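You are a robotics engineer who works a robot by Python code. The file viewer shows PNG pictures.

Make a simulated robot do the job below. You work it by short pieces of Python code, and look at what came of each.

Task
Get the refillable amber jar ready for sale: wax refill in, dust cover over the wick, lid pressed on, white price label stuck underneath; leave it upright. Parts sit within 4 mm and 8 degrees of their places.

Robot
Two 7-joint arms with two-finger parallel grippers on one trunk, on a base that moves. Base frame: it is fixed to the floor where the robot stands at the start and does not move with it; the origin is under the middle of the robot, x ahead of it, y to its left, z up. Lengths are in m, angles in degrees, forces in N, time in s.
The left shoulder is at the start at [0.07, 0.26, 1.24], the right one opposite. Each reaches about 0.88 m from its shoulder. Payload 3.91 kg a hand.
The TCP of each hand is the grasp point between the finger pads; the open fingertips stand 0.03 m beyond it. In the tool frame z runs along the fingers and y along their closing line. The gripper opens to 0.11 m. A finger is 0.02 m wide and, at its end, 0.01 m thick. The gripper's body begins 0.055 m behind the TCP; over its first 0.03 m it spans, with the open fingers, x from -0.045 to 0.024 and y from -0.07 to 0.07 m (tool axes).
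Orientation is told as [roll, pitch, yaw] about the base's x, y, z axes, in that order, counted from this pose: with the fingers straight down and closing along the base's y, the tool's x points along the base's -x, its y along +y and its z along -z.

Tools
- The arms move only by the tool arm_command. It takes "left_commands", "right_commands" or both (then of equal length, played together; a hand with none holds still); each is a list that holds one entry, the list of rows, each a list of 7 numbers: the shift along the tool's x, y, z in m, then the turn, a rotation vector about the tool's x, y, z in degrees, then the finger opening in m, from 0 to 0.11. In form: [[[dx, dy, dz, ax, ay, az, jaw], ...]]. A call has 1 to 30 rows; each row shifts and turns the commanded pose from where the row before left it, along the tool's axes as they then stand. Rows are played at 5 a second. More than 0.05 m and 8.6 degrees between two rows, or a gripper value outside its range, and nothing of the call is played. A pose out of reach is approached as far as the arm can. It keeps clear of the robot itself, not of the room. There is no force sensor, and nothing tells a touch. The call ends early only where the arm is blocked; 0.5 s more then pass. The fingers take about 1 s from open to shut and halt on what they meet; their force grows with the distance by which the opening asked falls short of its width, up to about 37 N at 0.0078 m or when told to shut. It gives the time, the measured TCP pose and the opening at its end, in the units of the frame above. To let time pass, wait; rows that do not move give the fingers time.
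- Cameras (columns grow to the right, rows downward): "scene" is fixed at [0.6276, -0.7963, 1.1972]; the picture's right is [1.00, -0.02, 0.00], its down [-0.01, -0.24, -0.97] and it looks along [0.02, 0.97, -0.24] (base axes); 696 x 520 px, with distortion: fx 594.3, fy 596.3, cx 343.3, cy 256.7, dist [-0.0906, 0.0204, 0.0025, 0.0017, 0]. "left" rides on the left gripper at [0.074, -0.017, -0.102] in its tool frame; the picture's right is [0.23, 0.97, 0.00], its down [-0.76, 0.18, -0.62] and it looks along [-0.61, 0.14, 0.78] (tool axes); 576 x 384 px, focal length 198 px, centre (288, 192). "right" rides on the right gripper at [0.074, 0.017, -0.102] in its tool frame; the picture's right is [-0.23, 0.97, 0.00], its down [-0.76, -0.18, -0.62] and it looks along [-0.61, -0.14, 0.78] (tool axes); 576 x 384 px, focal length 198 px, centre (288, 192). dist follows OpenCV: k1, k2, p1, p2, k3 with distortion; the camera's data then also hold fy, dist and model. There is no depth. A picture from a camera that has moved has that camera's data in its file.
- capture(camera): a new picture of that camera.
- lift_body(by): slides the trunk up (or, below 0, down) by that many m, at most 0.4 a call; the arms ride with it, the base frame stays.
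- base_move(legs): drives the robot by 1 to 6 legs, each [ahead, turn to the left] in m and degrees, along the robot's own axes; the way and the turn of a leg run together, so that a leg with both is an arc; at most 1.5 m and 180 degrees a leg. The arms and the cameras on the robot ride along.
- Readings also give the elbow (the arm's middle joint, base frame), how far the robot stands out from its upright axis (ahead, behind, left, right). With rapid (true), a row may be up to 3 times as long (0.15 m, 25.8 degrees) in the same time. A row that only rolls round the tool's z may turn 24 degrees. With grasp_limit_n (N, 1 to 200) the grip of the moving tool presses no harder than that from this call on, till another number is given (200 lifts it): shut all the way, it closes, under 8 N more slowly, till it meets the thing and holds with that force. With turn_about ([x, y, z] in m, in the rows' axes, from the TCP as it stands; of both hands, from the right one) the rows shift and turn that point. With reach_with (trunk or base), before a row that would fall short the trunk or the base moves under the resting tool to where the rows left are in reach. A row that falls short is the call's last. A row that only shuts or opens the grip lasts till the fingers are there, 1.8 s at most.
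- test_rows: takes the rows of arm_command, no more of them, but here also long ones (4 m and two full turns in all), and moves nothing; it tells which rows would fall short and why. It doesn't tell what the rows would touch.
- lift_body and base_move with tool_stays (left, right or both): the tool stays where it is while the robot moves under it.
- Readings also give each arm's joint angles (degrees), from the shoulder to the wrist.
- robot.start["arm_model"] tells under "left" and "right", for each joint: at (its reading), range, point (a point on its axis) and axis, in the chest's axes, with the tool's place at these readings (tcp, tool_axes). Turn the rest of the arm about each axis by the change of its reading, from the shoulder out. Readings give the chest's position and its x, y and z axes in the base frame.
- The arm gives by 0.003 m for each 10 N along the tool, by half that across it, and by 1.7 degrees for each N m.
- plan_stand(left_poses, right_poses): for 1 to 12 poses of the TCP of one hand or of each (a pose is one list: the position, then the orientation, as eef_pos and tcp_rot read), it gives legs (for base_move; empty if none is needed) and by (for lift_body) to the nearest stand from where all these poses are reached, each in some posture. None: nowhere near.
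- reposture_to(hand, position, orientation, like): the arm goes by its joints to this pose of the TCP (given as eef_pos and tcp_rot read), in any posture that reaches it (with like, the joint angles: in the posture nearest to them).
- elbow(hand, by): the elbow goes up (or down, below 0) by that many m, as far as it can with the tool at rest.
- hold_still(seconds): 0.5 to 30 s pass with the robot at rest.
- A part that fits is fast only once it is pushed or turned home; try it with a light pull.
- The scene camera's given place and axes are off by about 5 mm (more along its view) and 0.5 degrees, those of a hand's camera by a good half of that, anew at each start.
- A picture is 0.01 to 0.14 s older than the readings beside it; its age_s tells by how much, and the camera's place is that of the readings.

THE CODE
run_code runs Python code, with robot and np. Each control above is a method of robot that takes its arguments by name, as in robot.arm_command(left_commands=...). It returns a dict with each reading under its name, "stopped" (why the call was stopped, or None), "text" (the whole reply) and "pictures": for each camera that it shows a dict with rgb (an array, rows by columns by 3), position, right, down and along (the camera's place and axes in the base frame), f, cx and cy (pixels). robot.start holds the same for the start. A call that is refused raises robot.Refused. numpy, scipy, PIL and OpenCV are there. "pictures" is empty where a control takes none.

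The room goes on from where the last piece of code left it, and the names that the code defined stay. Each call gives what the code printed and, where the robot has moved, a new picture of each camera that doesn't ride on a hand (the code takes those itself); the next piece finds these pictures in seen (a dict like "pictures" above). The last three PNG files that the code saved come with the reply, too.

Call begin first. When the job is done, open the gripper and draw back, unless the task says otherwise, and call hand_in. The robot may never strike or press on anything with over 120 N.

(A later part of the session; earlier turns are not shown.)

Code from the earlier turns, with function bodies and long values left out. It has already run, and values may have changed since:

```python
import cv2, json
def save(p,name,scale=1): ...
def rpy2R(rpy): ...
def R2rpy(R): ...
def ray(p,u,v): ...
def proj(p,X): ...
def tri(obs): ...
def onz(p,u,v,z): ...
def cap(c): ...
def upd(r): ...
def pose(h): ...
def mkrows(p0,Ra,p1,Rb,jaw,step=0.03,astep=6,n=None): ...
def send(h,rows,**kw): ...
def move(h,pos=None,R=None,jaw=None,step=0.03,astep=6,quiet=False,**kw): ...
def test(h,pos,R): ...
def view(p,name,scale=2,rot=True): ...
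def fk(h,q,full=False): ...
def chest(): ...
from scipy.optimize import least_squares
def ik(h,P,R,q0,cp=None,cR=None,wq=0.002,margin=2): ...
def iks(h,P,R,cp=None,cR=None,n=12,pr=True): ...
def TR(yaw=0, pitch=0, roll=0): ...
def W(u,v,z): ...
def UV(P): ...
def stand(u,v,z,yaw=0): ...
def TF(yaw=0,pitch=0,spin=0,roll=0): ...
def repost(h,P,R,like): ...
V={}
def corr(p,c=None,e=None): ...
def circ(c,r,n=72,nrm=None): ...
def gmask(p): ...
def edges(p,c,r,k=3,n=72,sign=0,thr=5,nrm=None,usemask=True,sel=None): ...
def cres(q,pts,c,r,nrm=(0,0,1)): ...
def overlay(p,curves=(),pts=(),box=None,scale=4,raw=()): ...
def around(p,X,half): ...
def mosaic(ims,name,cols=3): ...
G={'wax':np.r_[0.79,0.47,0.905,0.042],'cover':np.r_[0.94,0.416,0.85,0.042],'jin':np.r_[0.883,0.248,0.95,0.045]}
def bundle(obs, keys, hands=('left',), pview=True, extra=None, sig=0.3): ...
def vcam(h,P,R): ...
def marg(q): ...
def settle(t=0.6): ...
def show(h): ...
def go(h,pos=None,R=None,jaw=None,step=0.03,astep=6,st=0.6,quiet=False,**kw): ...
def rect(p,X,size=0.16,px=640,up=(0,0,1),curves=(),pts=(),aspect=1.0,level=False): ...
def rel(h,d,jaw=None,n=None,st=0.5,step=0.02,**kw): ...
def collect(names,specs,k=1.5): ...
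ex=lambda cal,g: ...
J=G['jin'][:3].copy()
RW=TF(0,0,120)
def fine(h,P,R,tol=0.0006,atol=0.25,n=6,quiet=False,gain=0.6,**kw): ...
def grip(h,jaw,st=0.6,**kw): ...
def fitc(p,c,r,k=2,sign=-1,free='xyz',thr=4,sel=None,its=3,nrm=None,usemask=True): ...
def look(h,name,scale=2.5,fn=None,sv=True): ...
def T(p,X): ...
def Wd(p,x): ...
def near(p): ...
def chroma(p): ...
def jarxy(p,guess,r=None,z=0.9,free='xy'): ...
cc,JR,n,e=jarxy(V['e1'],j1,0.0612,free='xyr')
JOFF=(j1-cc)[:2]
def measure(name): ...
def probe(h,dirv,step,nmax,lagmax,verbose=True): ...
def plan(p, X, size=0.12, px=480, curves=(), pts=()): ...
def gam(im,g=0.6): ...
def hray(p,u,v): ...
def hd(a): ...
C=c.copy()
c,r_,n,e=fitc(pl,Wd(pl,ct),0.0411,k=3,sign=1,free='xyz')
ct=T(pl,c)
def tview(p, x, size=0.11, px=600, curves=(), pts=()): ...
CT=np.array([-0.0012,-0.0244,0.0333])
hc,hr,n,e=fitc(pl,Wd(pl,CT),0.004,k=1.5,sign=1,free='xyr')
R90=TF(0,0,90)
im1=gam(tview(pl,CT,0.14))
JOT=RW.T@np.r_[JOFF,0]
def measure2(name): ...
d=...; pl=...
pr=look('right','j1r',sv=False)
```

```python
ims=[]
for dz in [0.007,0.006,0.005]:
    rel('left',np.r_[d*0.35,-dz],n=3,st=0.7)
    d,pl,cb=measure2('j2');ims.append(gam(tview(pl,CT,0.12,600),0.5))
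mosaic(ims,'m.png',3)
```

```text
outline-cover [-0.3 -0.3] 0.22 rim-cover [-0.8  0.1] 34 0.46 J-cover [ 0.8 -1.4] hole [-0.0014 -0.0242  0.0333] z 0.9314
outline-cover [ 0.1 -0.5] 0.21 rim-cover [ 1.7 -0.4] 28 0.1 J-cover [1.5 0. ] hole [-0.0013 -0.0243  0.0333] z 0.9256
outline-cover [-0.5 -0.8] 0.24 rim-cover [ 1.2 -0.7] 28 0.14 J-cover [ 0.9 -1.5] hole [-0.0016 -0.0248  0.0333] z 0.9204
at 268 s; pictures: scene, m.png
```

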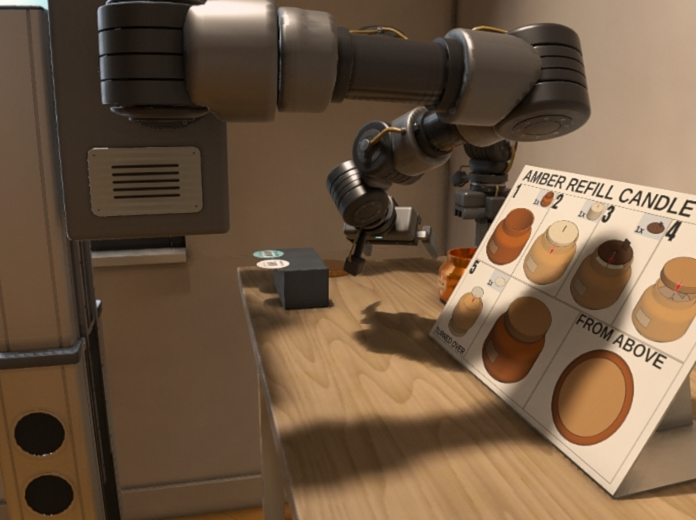

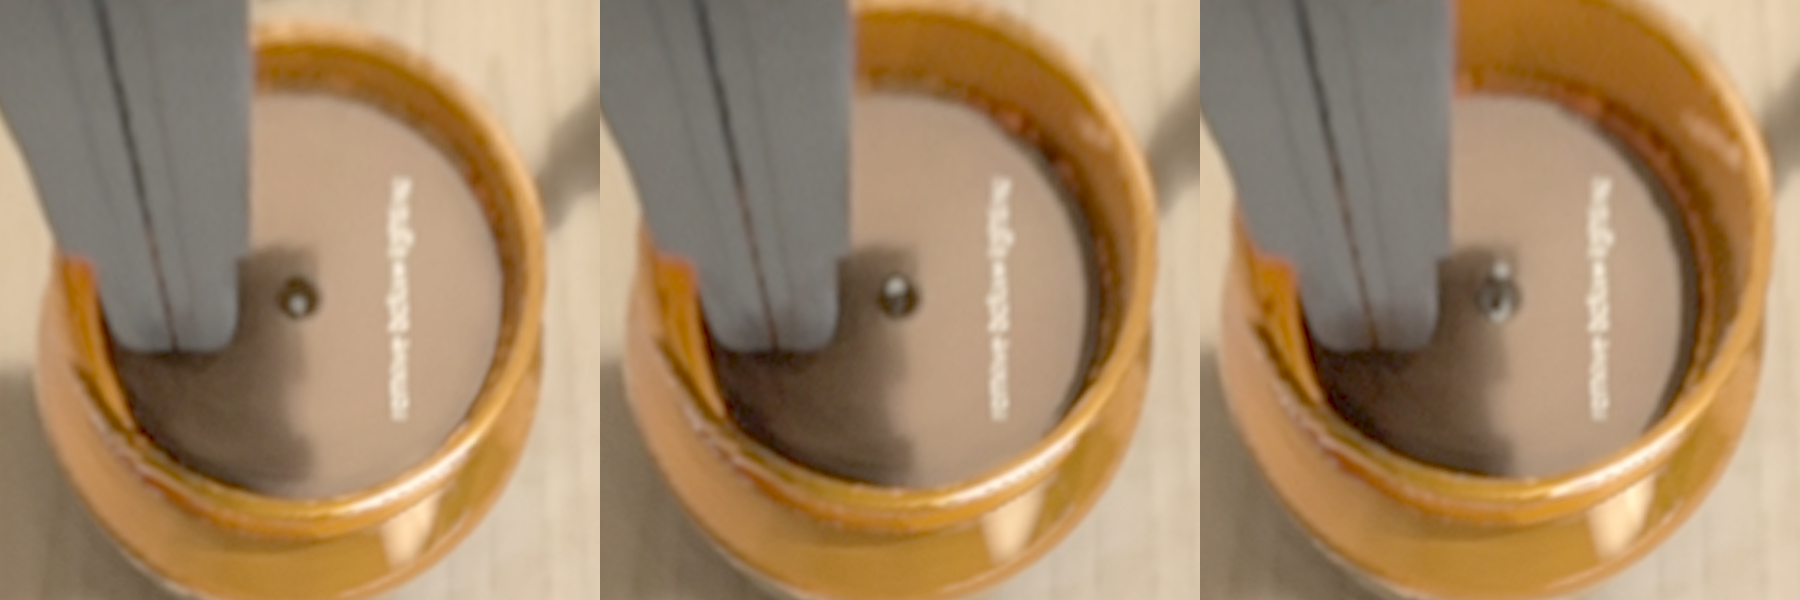

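```python
rel('left',[0,-0.0003,-0.0045],n=3,st=0.7)
d,pl,cb=measure2('j3');ims=[gam(tview(pl,CT,0.12,600),0.5)]
grip('left',0.006,grasp_limit_n=200)
rel('left',[0,0,0.012],n=3)
rel('left',[0,0,0.04],n=3)
go('left',np.r_[J[:2],1.0],R90,jaw=0.11)
pl=look('left','j4',sv=False);ims.append(gam(plan(pl,np.r_[J[:2],0.9156],0.12,600,curves=[circ(np.r_[J[:2],0.9156],0.0411,36)])))
go('left',np.r_[J[:2],1.0],TF(0,0,175))
pl=look('left','j5',sv=False);ims.append(gam(plan(pl,np.r_[J[:2],0.9156],0.12,600,curves=[circ(np.r_[J[:2],0.9156],0.0411,36)])))
mosaic(ims,'m.png',3)
```

```text
outline-cover [-0.7  0. ] 0.22 rim-cover [0.8 0. ] 30 0.16 J-cover [0.  0.2] hole [-0.0012 -0.0241  0.0333] z 0.9159
width 0.0061
left uvz [0.9218 0.058  1.0014] rpy [0.1, 0.0, -77.4] w 0.11 q [ 106   11 -115   82  -71   18   70] elb [0.78 0.24 1.33] t 275.3
left uvz [0.9197 0.0577 0.9963] rpy [-0.3, -0.1, -162.7] w 0.11 q [ 111    9 -126   85  -59   24  -10] elb [0.77 0.22 1.36] t 279.4
at 279 s; pictures: scene, m.png
```

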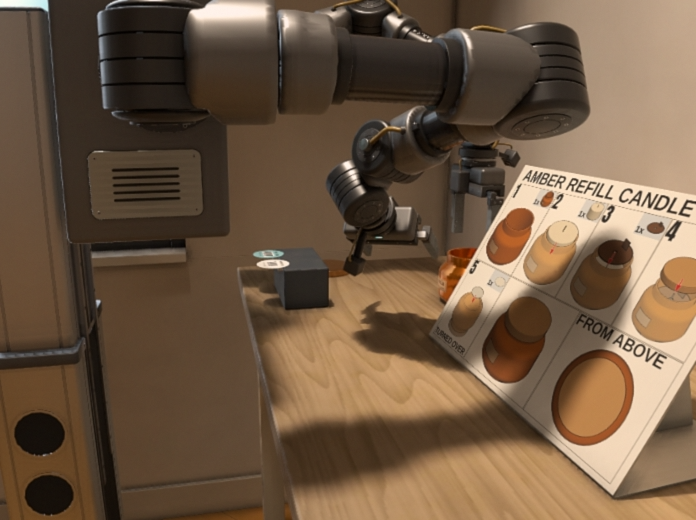

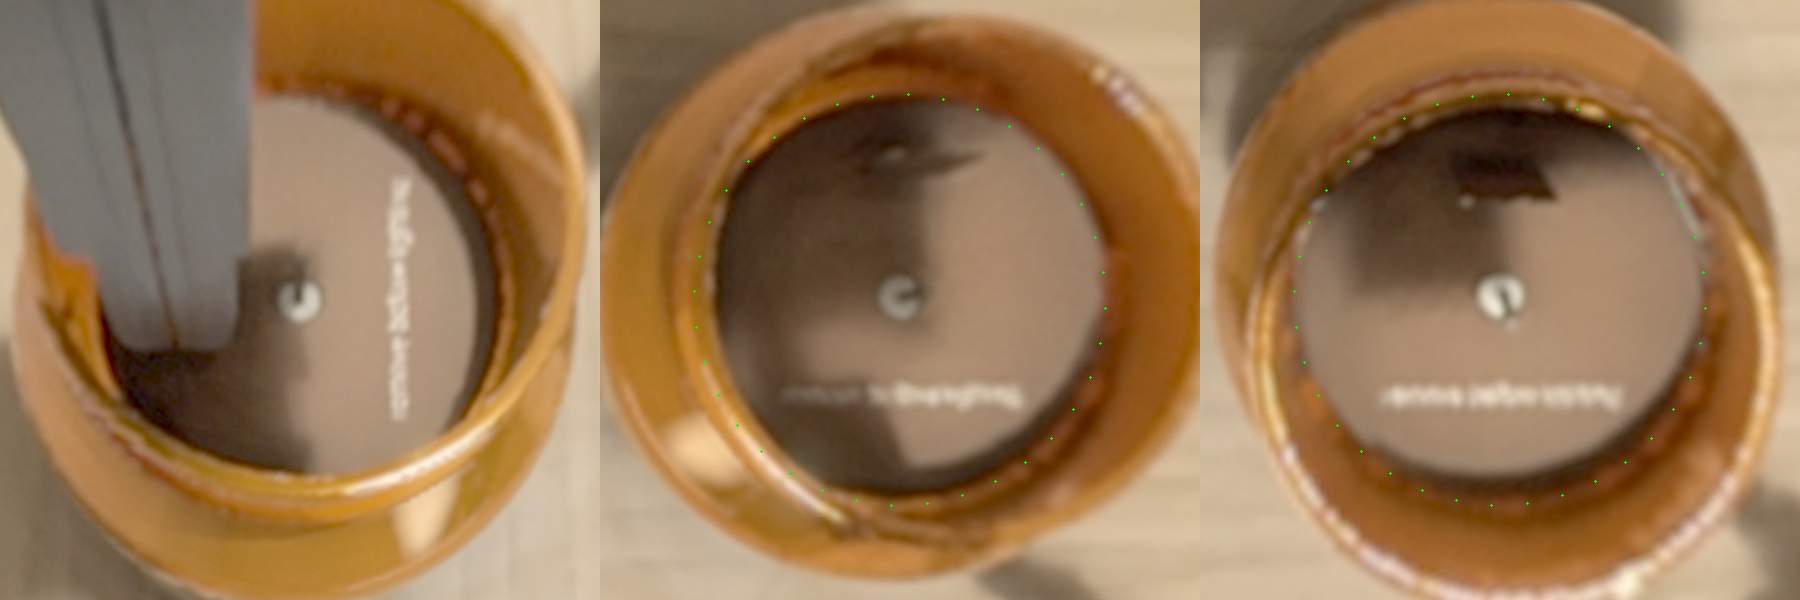

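```python
go('left',W(0.86,0.25,1.02),TF(0,0,130))
go('left',W(0.72,0.31,0.98),TF(0,0,100));look('left','k1')
go('left',W(0.715,0.31,0.96),TF(0,0,170));look('left','k2');
```

```text
left uvz [0.8597 0.2489 1.023 ] rpy [0.4, -0.3, -118.0] w 0.11 q [ 117   38 -126  104  -67   16   22] elb [0.69 0.41 1.36] t 282.1
left uvz [0.7197 0.3126 0.9778] rpy [-0.3, 0.1, -87.6] w 0.11 q [ 118   59 -129  132  -70    2   58] elb [0.61 0.5  1.32] t 284.3
left uvz [0.7159 0.3095 0.9606] rpy [0.2, 0.1, -157.6] w 0.11 q [ 114   59 -127  132  -70   -2  -12] elb [0.61 0.5  1.31] t 287.8
at 288 s; pictures: scene, k1.png, k2.png
```

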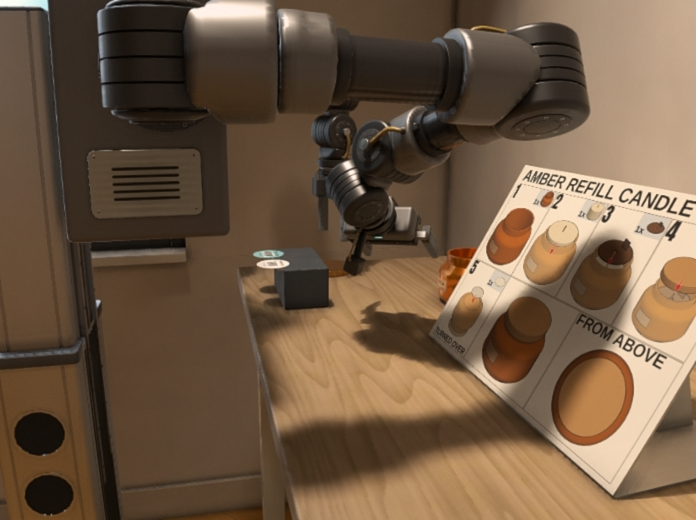

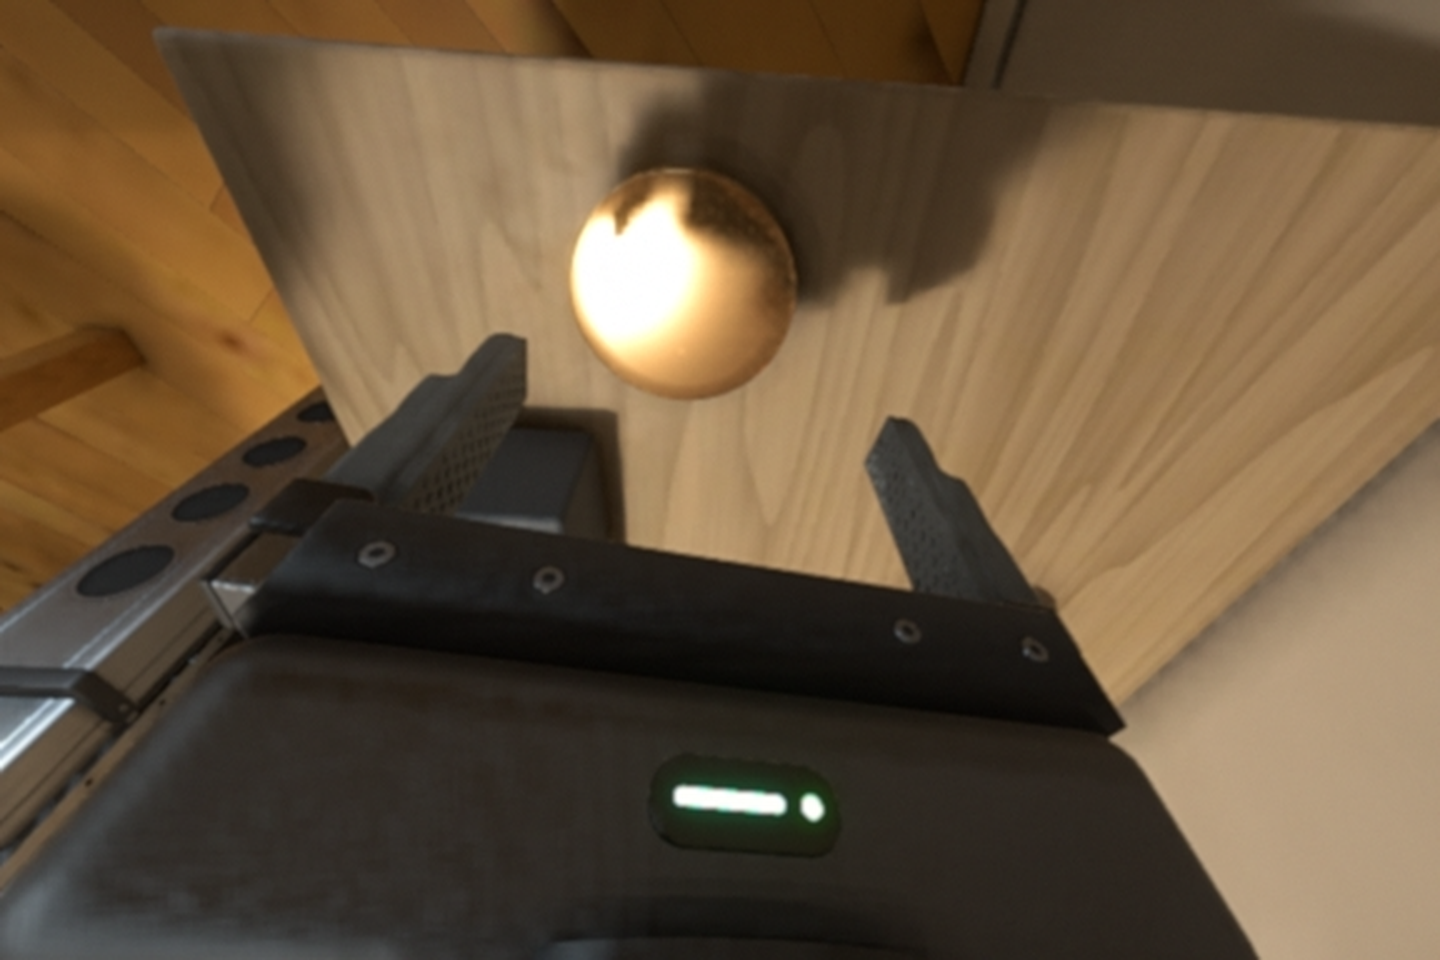

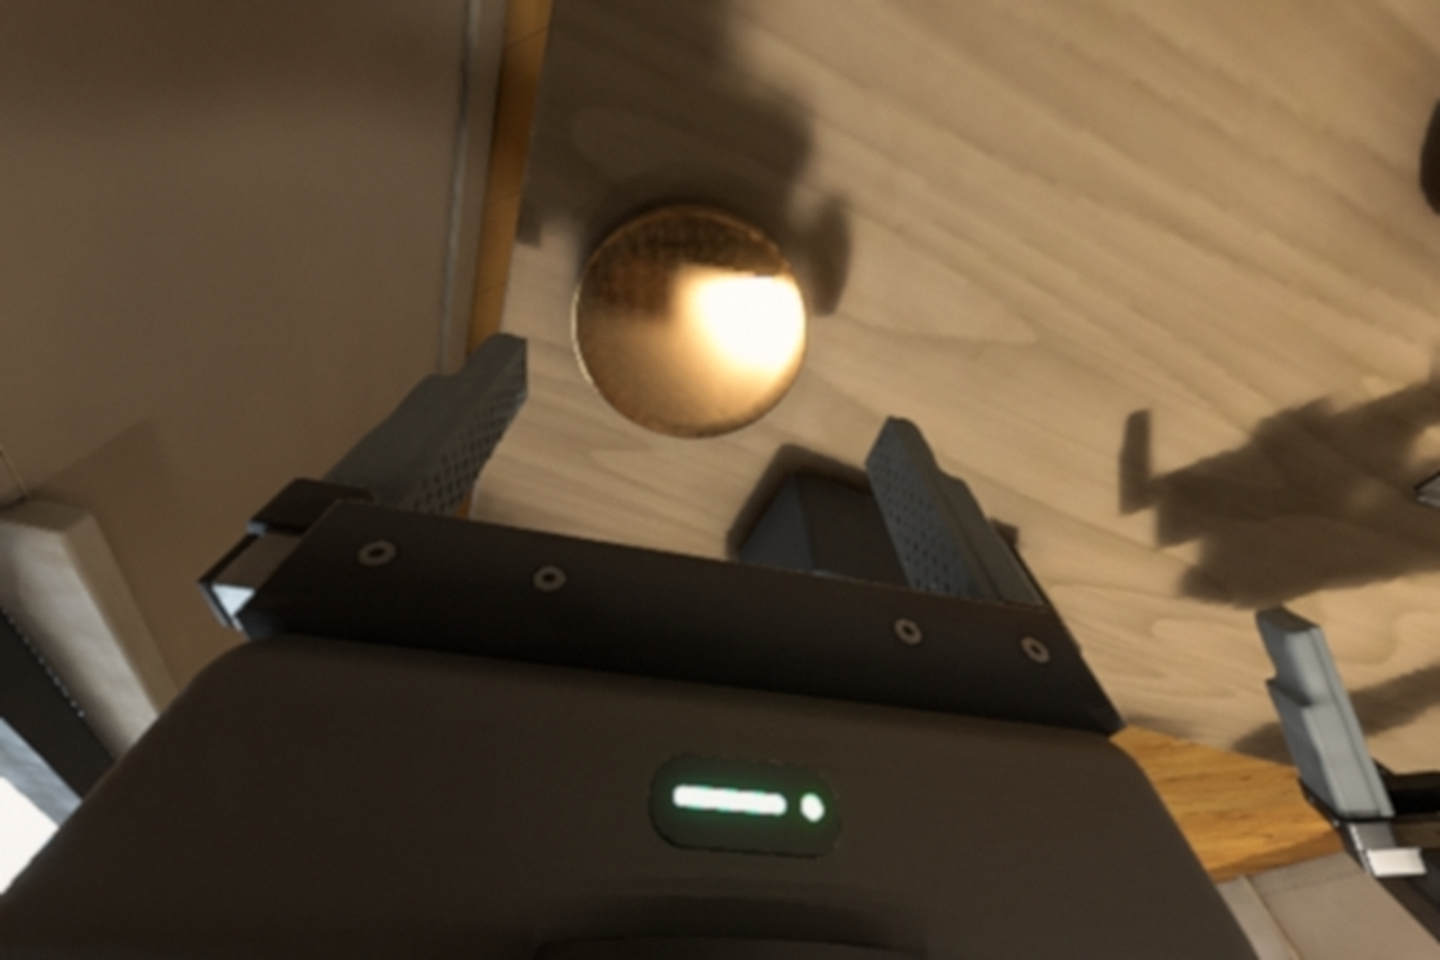

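```python
manl={'k1':[(570,280),(620,379),(690,399),(765,368),(797,290)],'k2':[(572,325),(610,405),(695,437),(775,402),(807,325)],'f3':[(188,355),(235,440),(320,490)],'d1':[(216,340),(280,440),(395,482)]}
f=lambda x:np.concatenate([cres(corr(V[n]),np.array(ps)/2.5,x[:3],x[3]) for n,ps in manl.items()])
r=least_squares(f,np.r_[W(0.7,0.312,0.863),0.05]);G['lid']=r.x;print(r.x,UV(r.x[:3]),r.fun.round(1))
Lc=G['lid'][:3]
cv=[circ(Lc,G['lid'][3]),circ(np.r_[Lc[:2],0.85],G['lid'][3])]
mosaic([gam(plan(V['k1'],Lc,0.13,480,curves=cv[:1])),gam(plan(V['k2'],Lc,0.13,480,curves=cv[:1])),gam(rect(V['b1'],Lc,0.13,480,level=True,curves=cv)),gam(rect(V['j1r'],Lc,0.13,480,level=True))],'m.png',4)
```

```text
[0.6224 0.4579 0.8619 0.0502] [0.7057 0.3148 0.8619] [ 0.2 -0.2  0.7  0.2 -0.4 -0.  -0.5 -0.5  0.1 -0.2  0.8 -0.8 -0.8 -0.2
  0.8  0.5]
at 288 s; pictures: m.png
```

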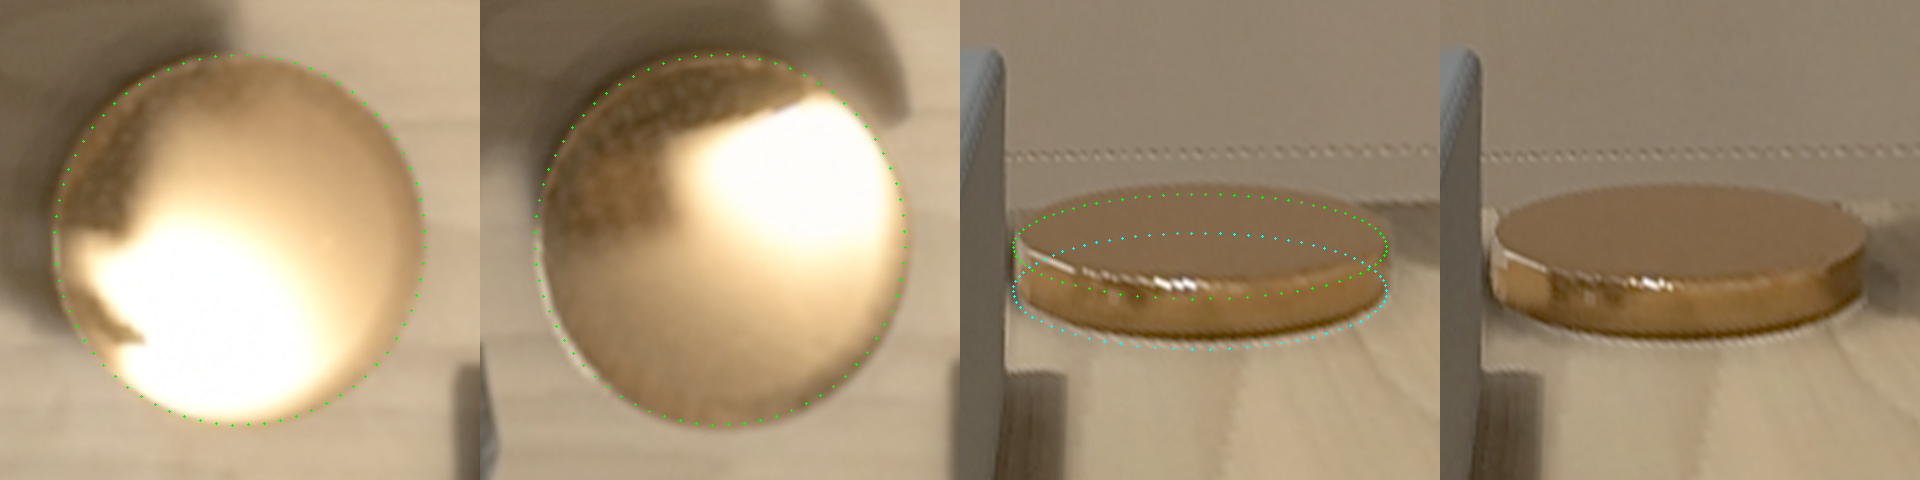

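```python
go('left',np.r_[Lc[:2],0.93],RW,step=0.015)
fine('left',np.r_[Lc[:2],0.905],RW,tol=0.0015,n=3)
def lidfit(p,c,free='xy'):
    return fitc(p,c,0.0502,k=2,sign=0,free=free,sel=lambda uv,N:N[1]>-0.2,thr=4)
pl=look('left','k3',sv=False);c,_,n,e=lidfit(pl,Lc);ct=T(pl,c);print(ct,n,e,c-Lc)
ims=[gam(tview(pl,ct,0.14,600,curves=[circ(c,0.0502)]))]
rel('left',np.r_[(c-pl['P'])[:2]*0.6,0.8835-pl['P'][2]],n=5)
pl=look('left','k4',sv=False);c,_,n,e=lidfit(pl,Lc);ct=T(pl,c);print(ct,n,e,pl['P'],R2rpy(pl['R']))
ims+=[gam(tview(pl,ct,0.14,600,curves=[circ(c,0.0502)]))]
pr=look('right','k4r',sv=False);ims+=[gam(rect(pr,Lc,0.16,600,level=True))]
mosaic(ims,'m.png',3)
```

```text
left uvz [0.7053 0.3146 0.9302] rpy [0.0, 0.3, -107.9] w 0.11 q [ 109   60 -128  132  -68   -7   36] elb [0.61 0.5  1.29] t 290.8
fine 2 err mm [-1.4  0.1  0.7] deg [-0.13 -0.06  0.1 ]
[-0.0012  0.001   0.0439] 63 0.13 [-0.0011 -0.0016  0.    ]
[ 0.     -0.0006  0.02  ] 58 0.11 [0.6226 0.4569 0.8819] [   0.1148   -0.1816 -107.4875]
at 297 s; pictures: scene, m.png
```

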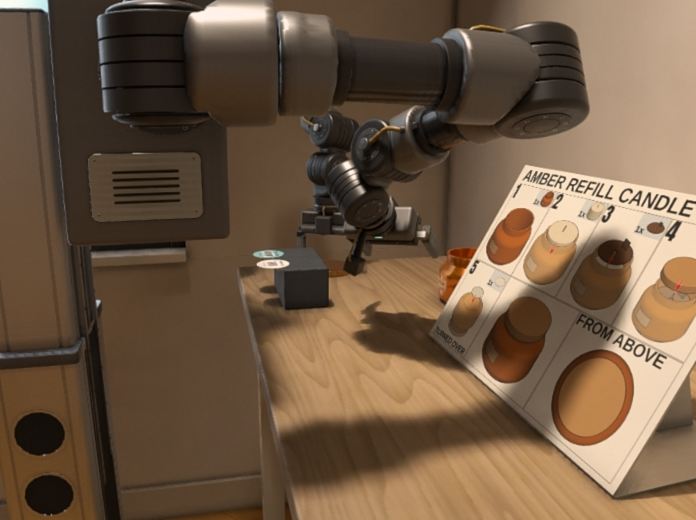

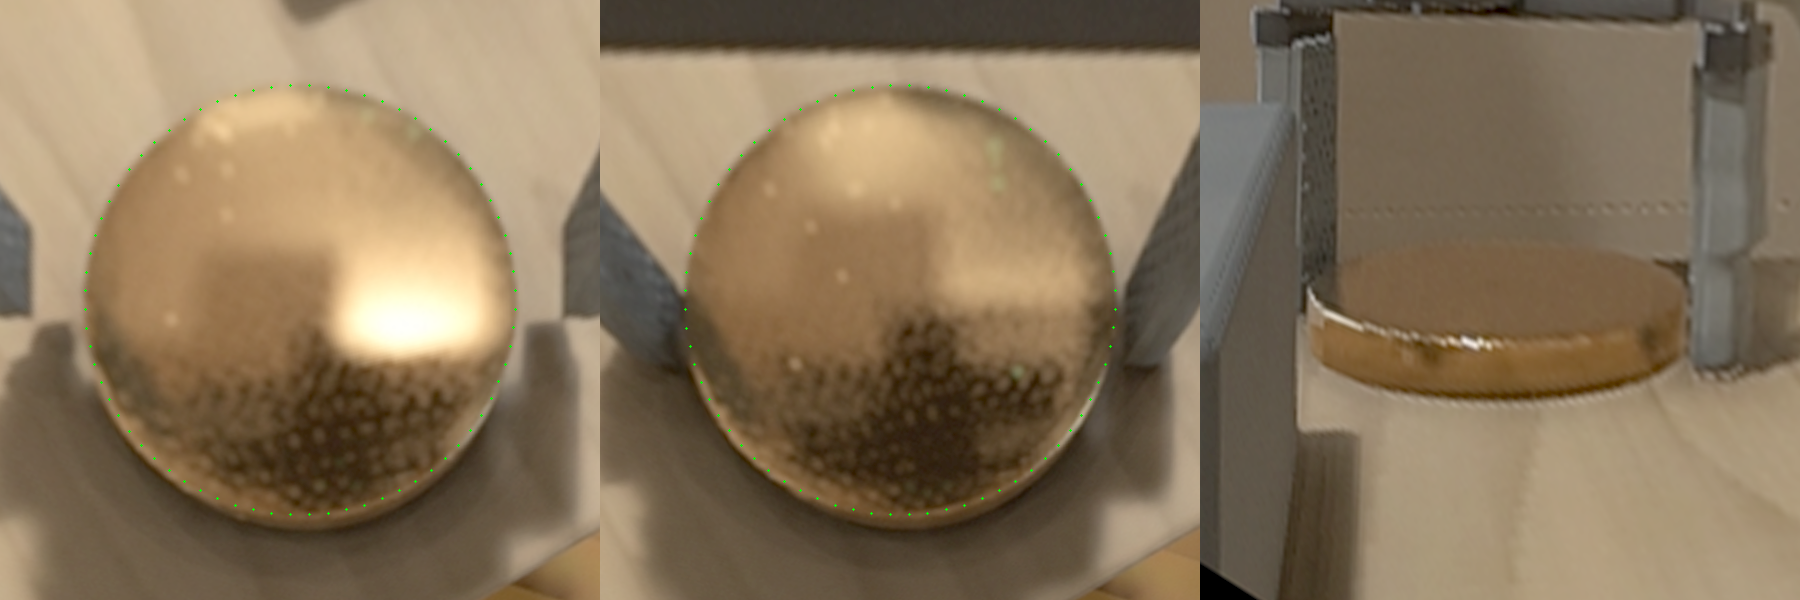

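```python
grip('left',0.0,grasp_limit_n=30)
pl=look('left','k5',sv=False);c,_,n,e=lidfit(pl,Lc);LT=T(pl,c);print(LT,n,e,pl['P'],R2rpy(pl['R']));RL=pl['R'].copy()
rel('left',[0,0,0.02],n=4)
pl=look('left','k6',sv=False);c,_,n,e=lidfit(pl,Wd(pl,LT));print(T(pl,c),n,e,pl['w'])
assert pl['w']>0.09
go('left',W(0.74,0.31,0.99),RL,step=0.015)
go('left',W(0.90,0.18,0.995),RL,step=0.02)
pl=look('left','k7',sv=False);c,_,n,e=lidfit(pl,Wd(pl,LT));print(T(pl,c),n,e,pl['w'])
go('left',np.r_[(J-RL@LT)[:2],0.992],RL,step=0.015)
go('left',np.r_[(J-RL@LT)[:2],0.981],RL,step=0.005)
pl=look('left','k8',fn='left');pr=look('right','k8r',sv=False);c,_,n,e=lidfit(pl,Wd(pl,LT));print(T(pl,c),n,e,pl['w'])
mosaic([gam(tview(pl,LT,0.16,700,curves=[circ(c,0.0502),circ(J,0.0467)])),rect(pr,J,0.15,700,level=True)],'m.png',2)
```

```text
width 0.0994
[-0.0002  0.0003  0.0199] 64 0.15 [0.6229 0.4573 0.8817] [   0.1085   -0.2375 -107.4931]
[-0.0002  0.0002  0.0199] 62 0.12 0.0994
left uvz [0.7402 0.3099 0.9892] rpy [0.1, -0.2, -107.6] w 0.0994 q [ 114   59 -120  128  -75    4   36] elb [0.61 0.5  1.31] t 302.3
left uvz [0.9008 0.181  0.9962] rpy [0.1, -0.2, -107.6] w 0.0994 q [ 106   29 -116   93  -71   14   33] elb [0.74 0.35 1.32] t 305.6
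[-0.0005  0.0001  0.0199] 56 0.13 0.0994
left uvz [0.9205 0.0587 0.9909] rpy [0.1, -0.2, -107.6] w 0.0994 q [ 104   12 -113   82  -71   16   40] elb [0.78 0.24 1.31] t 308.5
left uvz [0.9193 0.0598 0.9807] rpy [0.1, -0.2, -107.6] w 0.0994 q [ 103   12 -114   82  -71   15   40] elb [0.78 0.24 1.31] t 309.9
[-0.0002  0.0001  0.0199] 60 0.19 0.0994
at 310 s; pictures: scene, left.png, m.png
```

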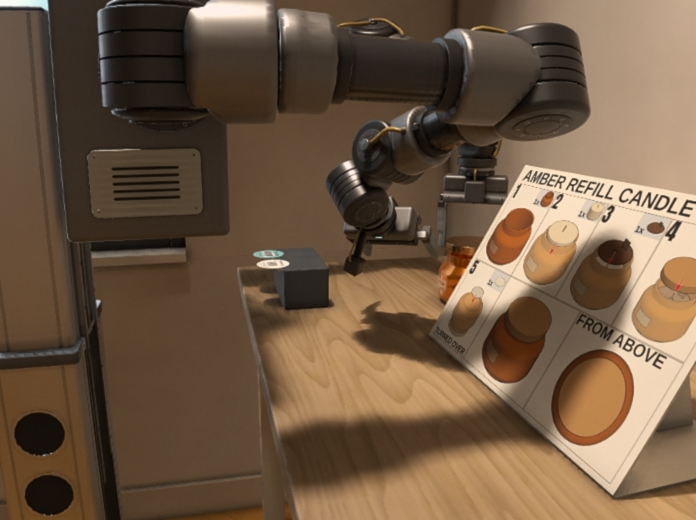

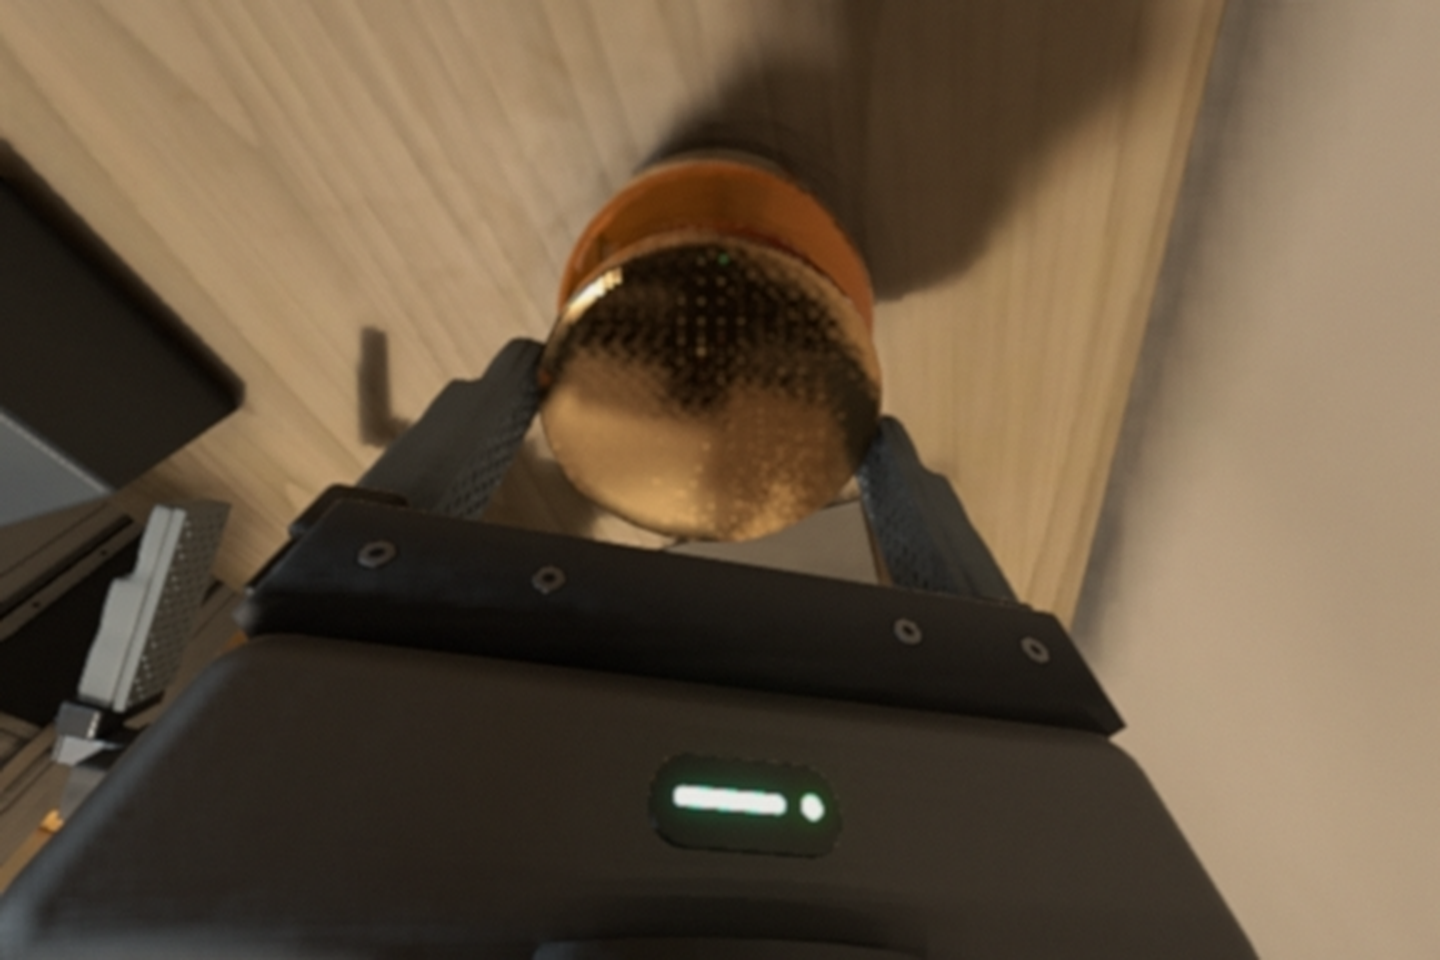

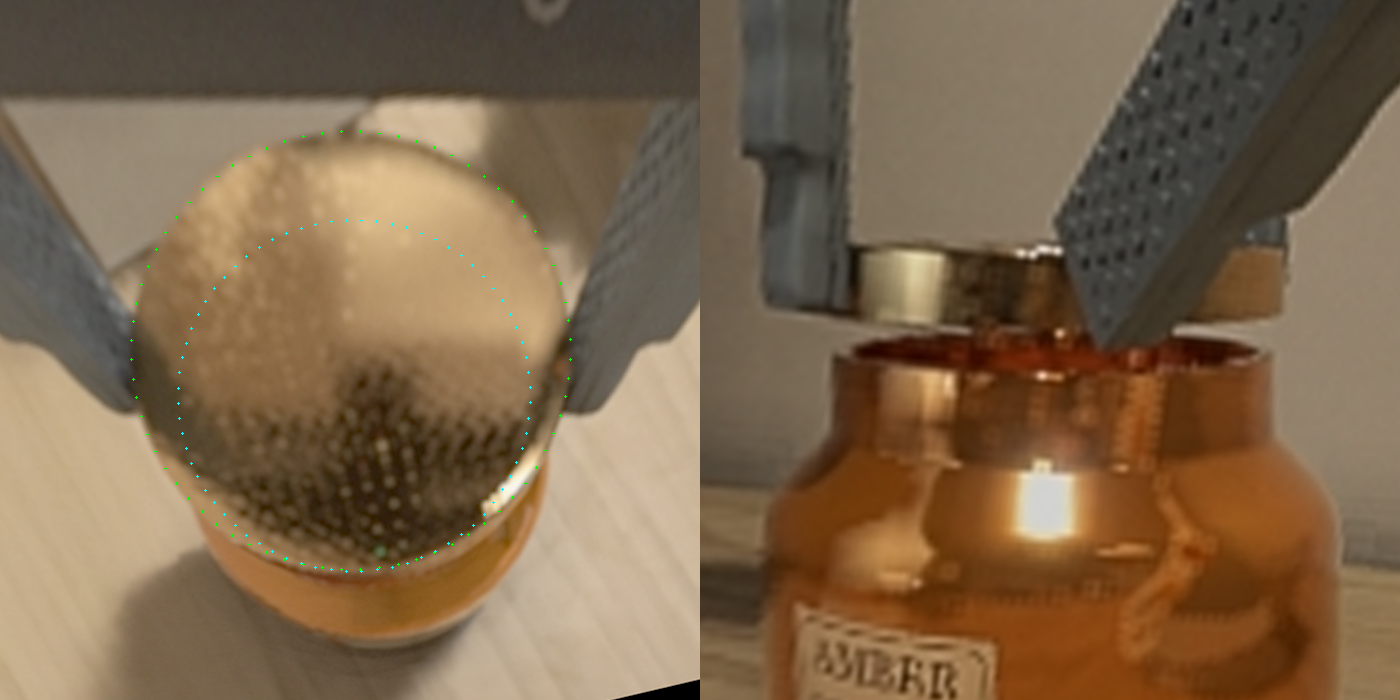

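```python
def measure3(name):
    pl=look('left',name,sv=False)
    cy_=proj(corr(pl),J)[0,1]
    cc,_,n,e=fitc(chroma(pl),np.r_[J[:2],0.9],JR,k=3,sign=1,free='xy',sel=lambda uv,N:N[1]<-0.25,thr=6)
    jj=cc[:2]+(pl['R']@JOT)[:2]
    c,_,n2,e2=lidfit(pl,Wd(pl,LT))
    lb=Wd(pl,[-0.0002,0.0001,0.0317])
    print('outline-lid',((jj-lb[:2])*1000).round(1),n,e,'J-lid',((J-lb)[:2]*1000).round(1),'lid',T(pl,c),'zb',lb[2].round(4),R2rpy(pl['R']).round(1),pl['w'])
    return jj-lb[:2],pl,lb
d,pl,lb=measure3('l1')
for i in range(4):
    rel('left',np.r_[d*0.45,(0.9435-lb[2])*0.7],n=2,st=0.7)
    d,pl,lb=measure3('l1')
    if np.linalg.norm(d)<0.0005 and lb[2]<0.9448: break
pr=look('right','l1r',sv=False)
mosaic([gam(tview(pl,LT,0.16,700)),rect(pr,J,0.15,700,level=True)],'m.png',2)
```

```text
outline-lid [1.4 1. ] 38 0.26 J-lid [ 1.4 -0.7] lid [-0.0002  0.0001  0.0199] zb 0.9493 [   0.1   -0.2 -107.5] 0.0994
outline-lid [0.5 1.2] 37 0.17 J-lid [ 0.9 -0.3] lid [-0.0001  0.0001  0.0199] zb 0.9462 [   0.1   -0.2 -107.5] 0.0994
outline-lid [-0.6  0.9] 40 0.22 J-lid [-1.7 -0.5] lid [-0.0002  0.0001  0.0199] zb 0.9437 [   0.1   -0.2 -107.6] 0.0994
outline-lid [ 0.2 -0.2] 41 0.21 J-lid [ 0.7 -1.5] lid [-0.0001  0.0001  0.0199] zb 0.9437 [   0.1   -0.2 -107.5] 0.0994
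at 314 s; pictures: scene, m.png
```

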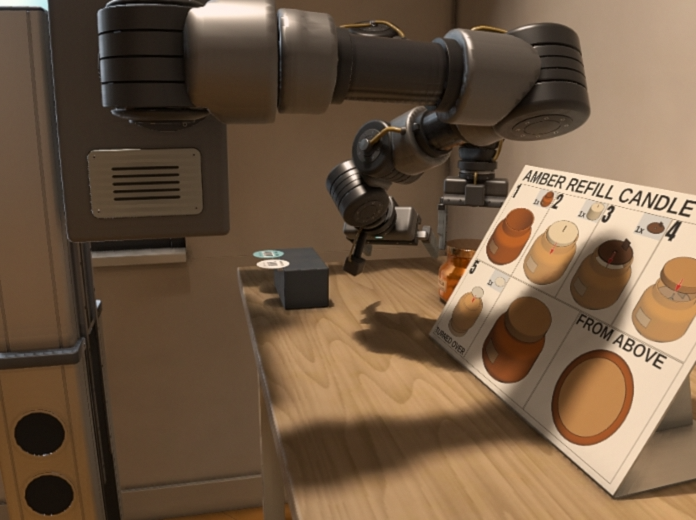

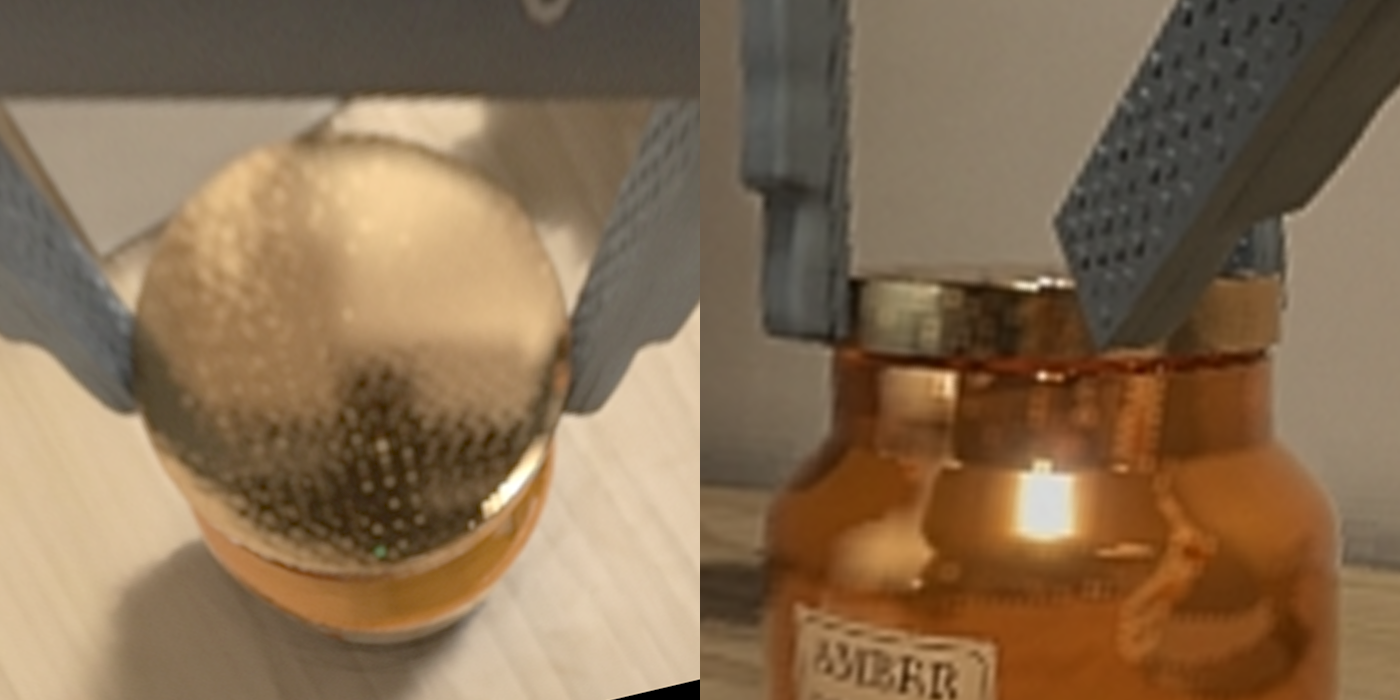

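```python
rel('left',[0.0003,-0.0006,-0.001],st=0.7)
d,pl,lb=measure3('l2');z0=lb[2];cmd=0
ims=[]
for i in range(7):
    rel('left',[0,0,-0.002],st=0.6);cmd+=0.002
    d,pl,lb=measure3('l2');lag=cmd-(z0-lb[2]);print('   lag',round(lag,4))
    if i in(1,3): ims.append(rect(look('right','l2r',sv=False),J,0.15,600,level=True))
    if lag>0.003: break
ims.append(rect(look('right','l2r',sv=False),J,0.15,600,level=True))
mosaic(ims,'m.png',3)
```

```text
outline-lid [-1.1  0.8] 38 0.32 J-lid [-1.  -0.6] lid [-0.0002  0.0001  0.0199] zb 0.9437 [   0.1   -0.3 -107.5] 0.0994
outline-lid [-1.2  0.7] 38 0.19 J-lid [-1.5 -1. ] lid [-0.0001  0.0001  0.0199] zb 0.9401 [   0.1   -0.2 -107.5] 0.0994
   lag -0.0016
outline-lid [-2.   1.2] 34 0.26 J-lid [-0.9  0.4] lid [-0.0001  0.0001  0.0199] zb 0.9388 [   0.1   -0.3 -107.5] 0.0994
   lag -0.0009
outline-lid [-1.1  1.2] 37 0.23 J-lid [-1.5 -0. ] lid [-0.      0.0001  0.0199] zb 0.9366 [   0.1   -0.3 -107.5] 0.0994
   lag -0.0012
outline-lid [-1.4  1.1] 37 0.29 J-lid [-1.6 -0. ] lid [-0.0001  0.0001  0.0199] zb 0.9352 [   0.2   -0.3 -107.6] 0.0994
   lag -0.0006
outline-lid [-0.8  0.8] 37 0.25 J-lid [-0.9  0.3] lid [-0.0001  0.0001  0.0199] zb 0.9333 [   0.    -0.3 -107.5] 0.0994
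   lag -0.0004
outline-lid [-1.1  0.7] 35 0.38 J-lid [-1.4 -0.2] lid [-0.0001  0.0001  0.0199] zb 0.9315 [   0.1   -0.3 -107.5] 0.0994
   lag -0.0003
outline-lid [-1.2  1.7] 37 0.28 J-lid [-1.3  0.9] lid [-0.0001  0.0001  0.0199] zb 0.9298 [   0.1   -0.2 -107.5] 0.0994
   lag 0.0001
at 324 s; pictures: scene, m.png
```

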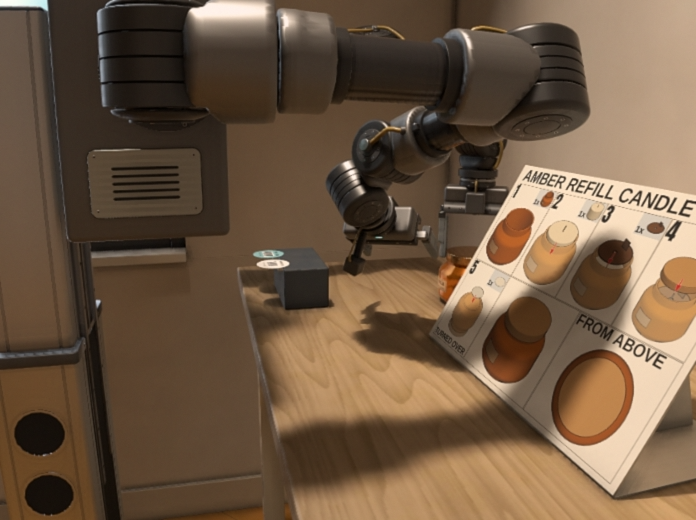

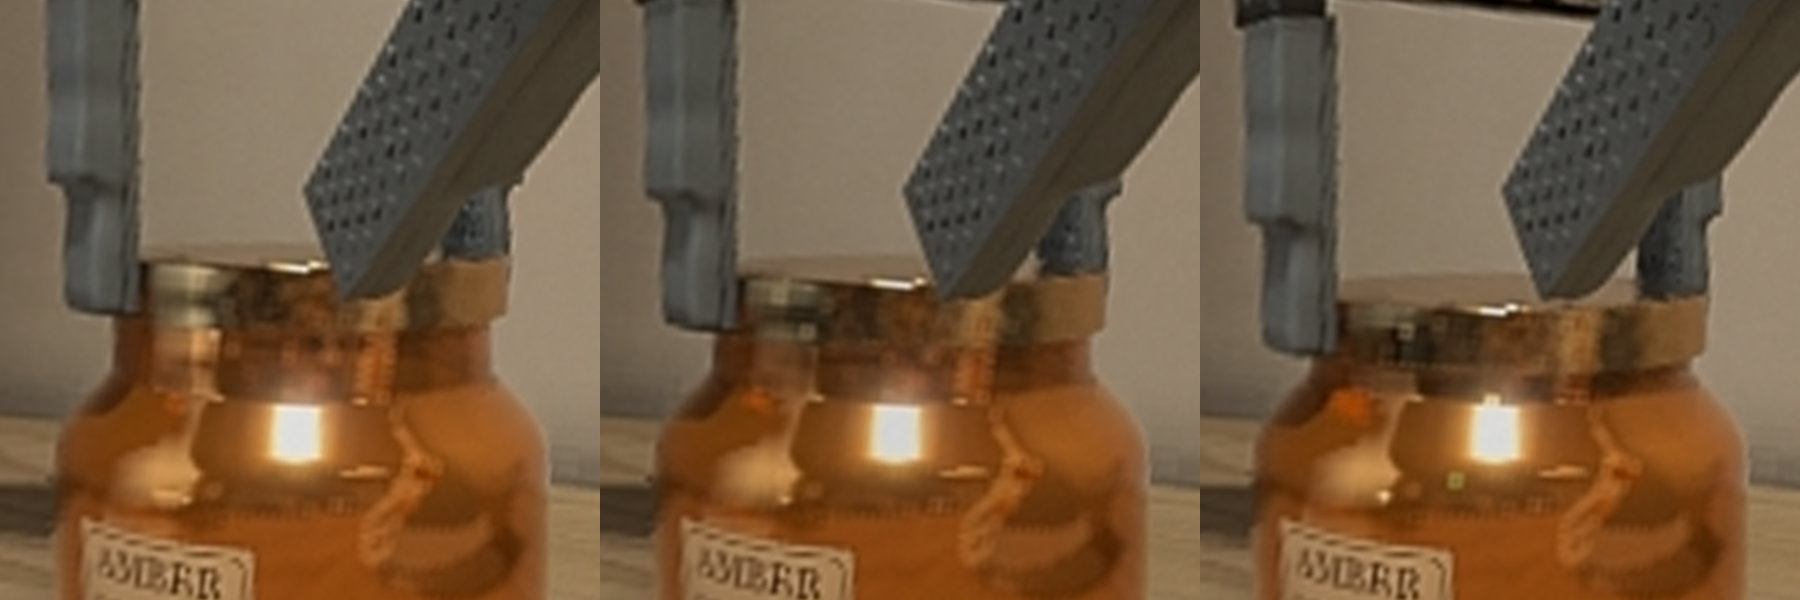

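```python
rel('left',[-0.0005,0.0004,0],st=0.6)
ims=[]
for i in range(7):
    rel('left',[0,0,-0.0015],st=0.6);cmd+=0.0015
    d,pl,lb=measure3('l3');lag=cmd-(z0-lb[2]);print('   lag',round(lag,4))
    if lag>0.007: break
ims.append(rect(look('right','l3r',sv=False),J,0.15,700,level=True));ims.append(gam(tview(pl,LT,0.16,700)))
mosaic(ims,'m.png',2)
```

```text
outline-lid [-0.3  1.2] 36 0.19 J-lid [-0.6  0.1] lid [-0.      0.0001  0.0199] zb 0.9294 [   0.1   -0.3 -107.5] 0.0994
   lag 0.0011
outline-lid [-0.4  1.1] 38 0.32 J-lid [-0.6  0.1] lid [0.     0.0001 0.0199] zb 0.9293 [   0.1   -0.2 -107.5] 0.0994
   lag 0.0026
outline-lid [-0.3  1.3] 35 0.25 J-lid [-0.7  0.1] lid [-0.      0.0001  0.0199] zb 0.9294 [   0.2   -0.2 -107.5] 0.0994
   lag 0.0042
outline-lid [-0.3  1.3] 35 0.24 J-lid [-0.6  0.2] lid [-0.      0.0001  0.0199] zb 0.9294 [   0.2   -0.2 -107.5] 0.0994
   lag 0.0057
outline-lid [-0.2  1.3] 37 0.26 J-lid [-0.6  0.2] lid [-0.      0.0001  0.0199] zb 0.9294 [   0.2   -0.2 -107.5] 0.0994
   lag 0.0071
at 329 s; pictures: scene, m.png
```

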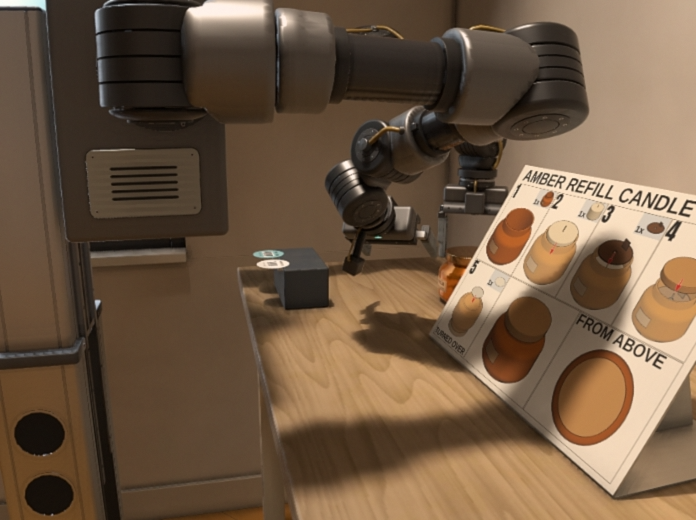

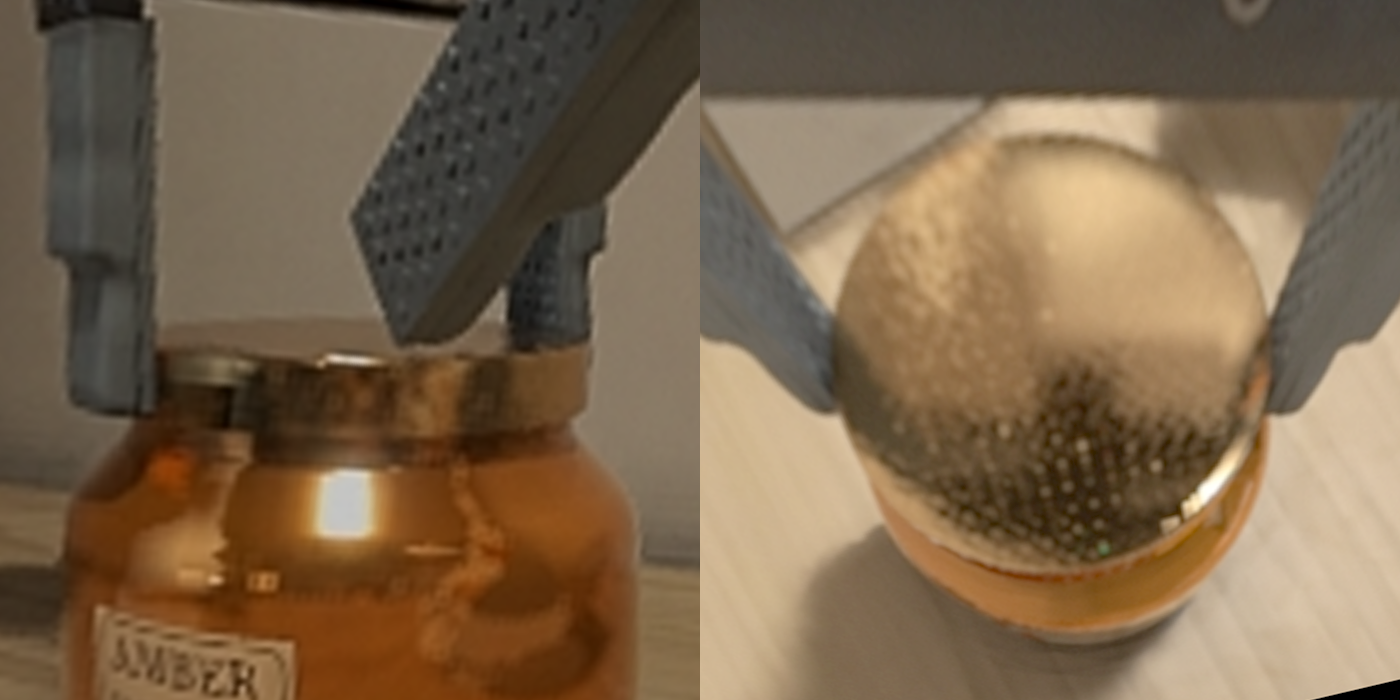

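```python
rel('left',[0,0,-0.004],n=2,st=0.8);cmd+=0.004
d,pl,lb=measure3('l4');lag=cmd-(z0-lb[2]);print('   lag',round(lag,4))
rel('left',[0,0,lag],n=4,st=0.7)
d,pl,lb=measure3('l4')
ims=[rect(look('right','l4r',sv=False),J-[0,0,.04],0.17,600,level=True)]
for i in range(2):
    rel('left',[0,0,0.004],n=2,st=0.8)
    d,pl,lb=measure3('l4')
    ims.append(rect(look('right','l4r',sv=False),J-[0,0,.04],0.17,600,level=True))
mosaic(ims,'m.png',3)
```

```text
outline-lid [-0.3  1.4] 35 0.22 J-lid [-0.7  0.3] lid [-0.0003  0.0002  0.0199] zb 0.9294 [   0.4   -0.1 -107.4] 0.0994
   lag 0.0111
outline-lid [-0.   1.8] 38 0.24 J-lid [-0.   1.4] lid [-0.0004  0.0002  0.0199] zb 0.9297 [   0.4   -0.2 -107.5] 0.0994
outline-lid [0.1 1.2] 39 0.28 J-lid [ 0.3 -0.5] lid [-0.0004  0.0002  0.0199] zb 0.9339 [   0.1   -0.3 -107.5] 0.0994
outline-lid [-0.4 -0.1] 38 0.23 J-lid [-0.6 -1.3] lid [-0.0004  0.0002  0.0199] zb 0.9364 [   0.1   -0.3 -107.4] 0.0994
at 336 s; pictures: scene, m.png
```

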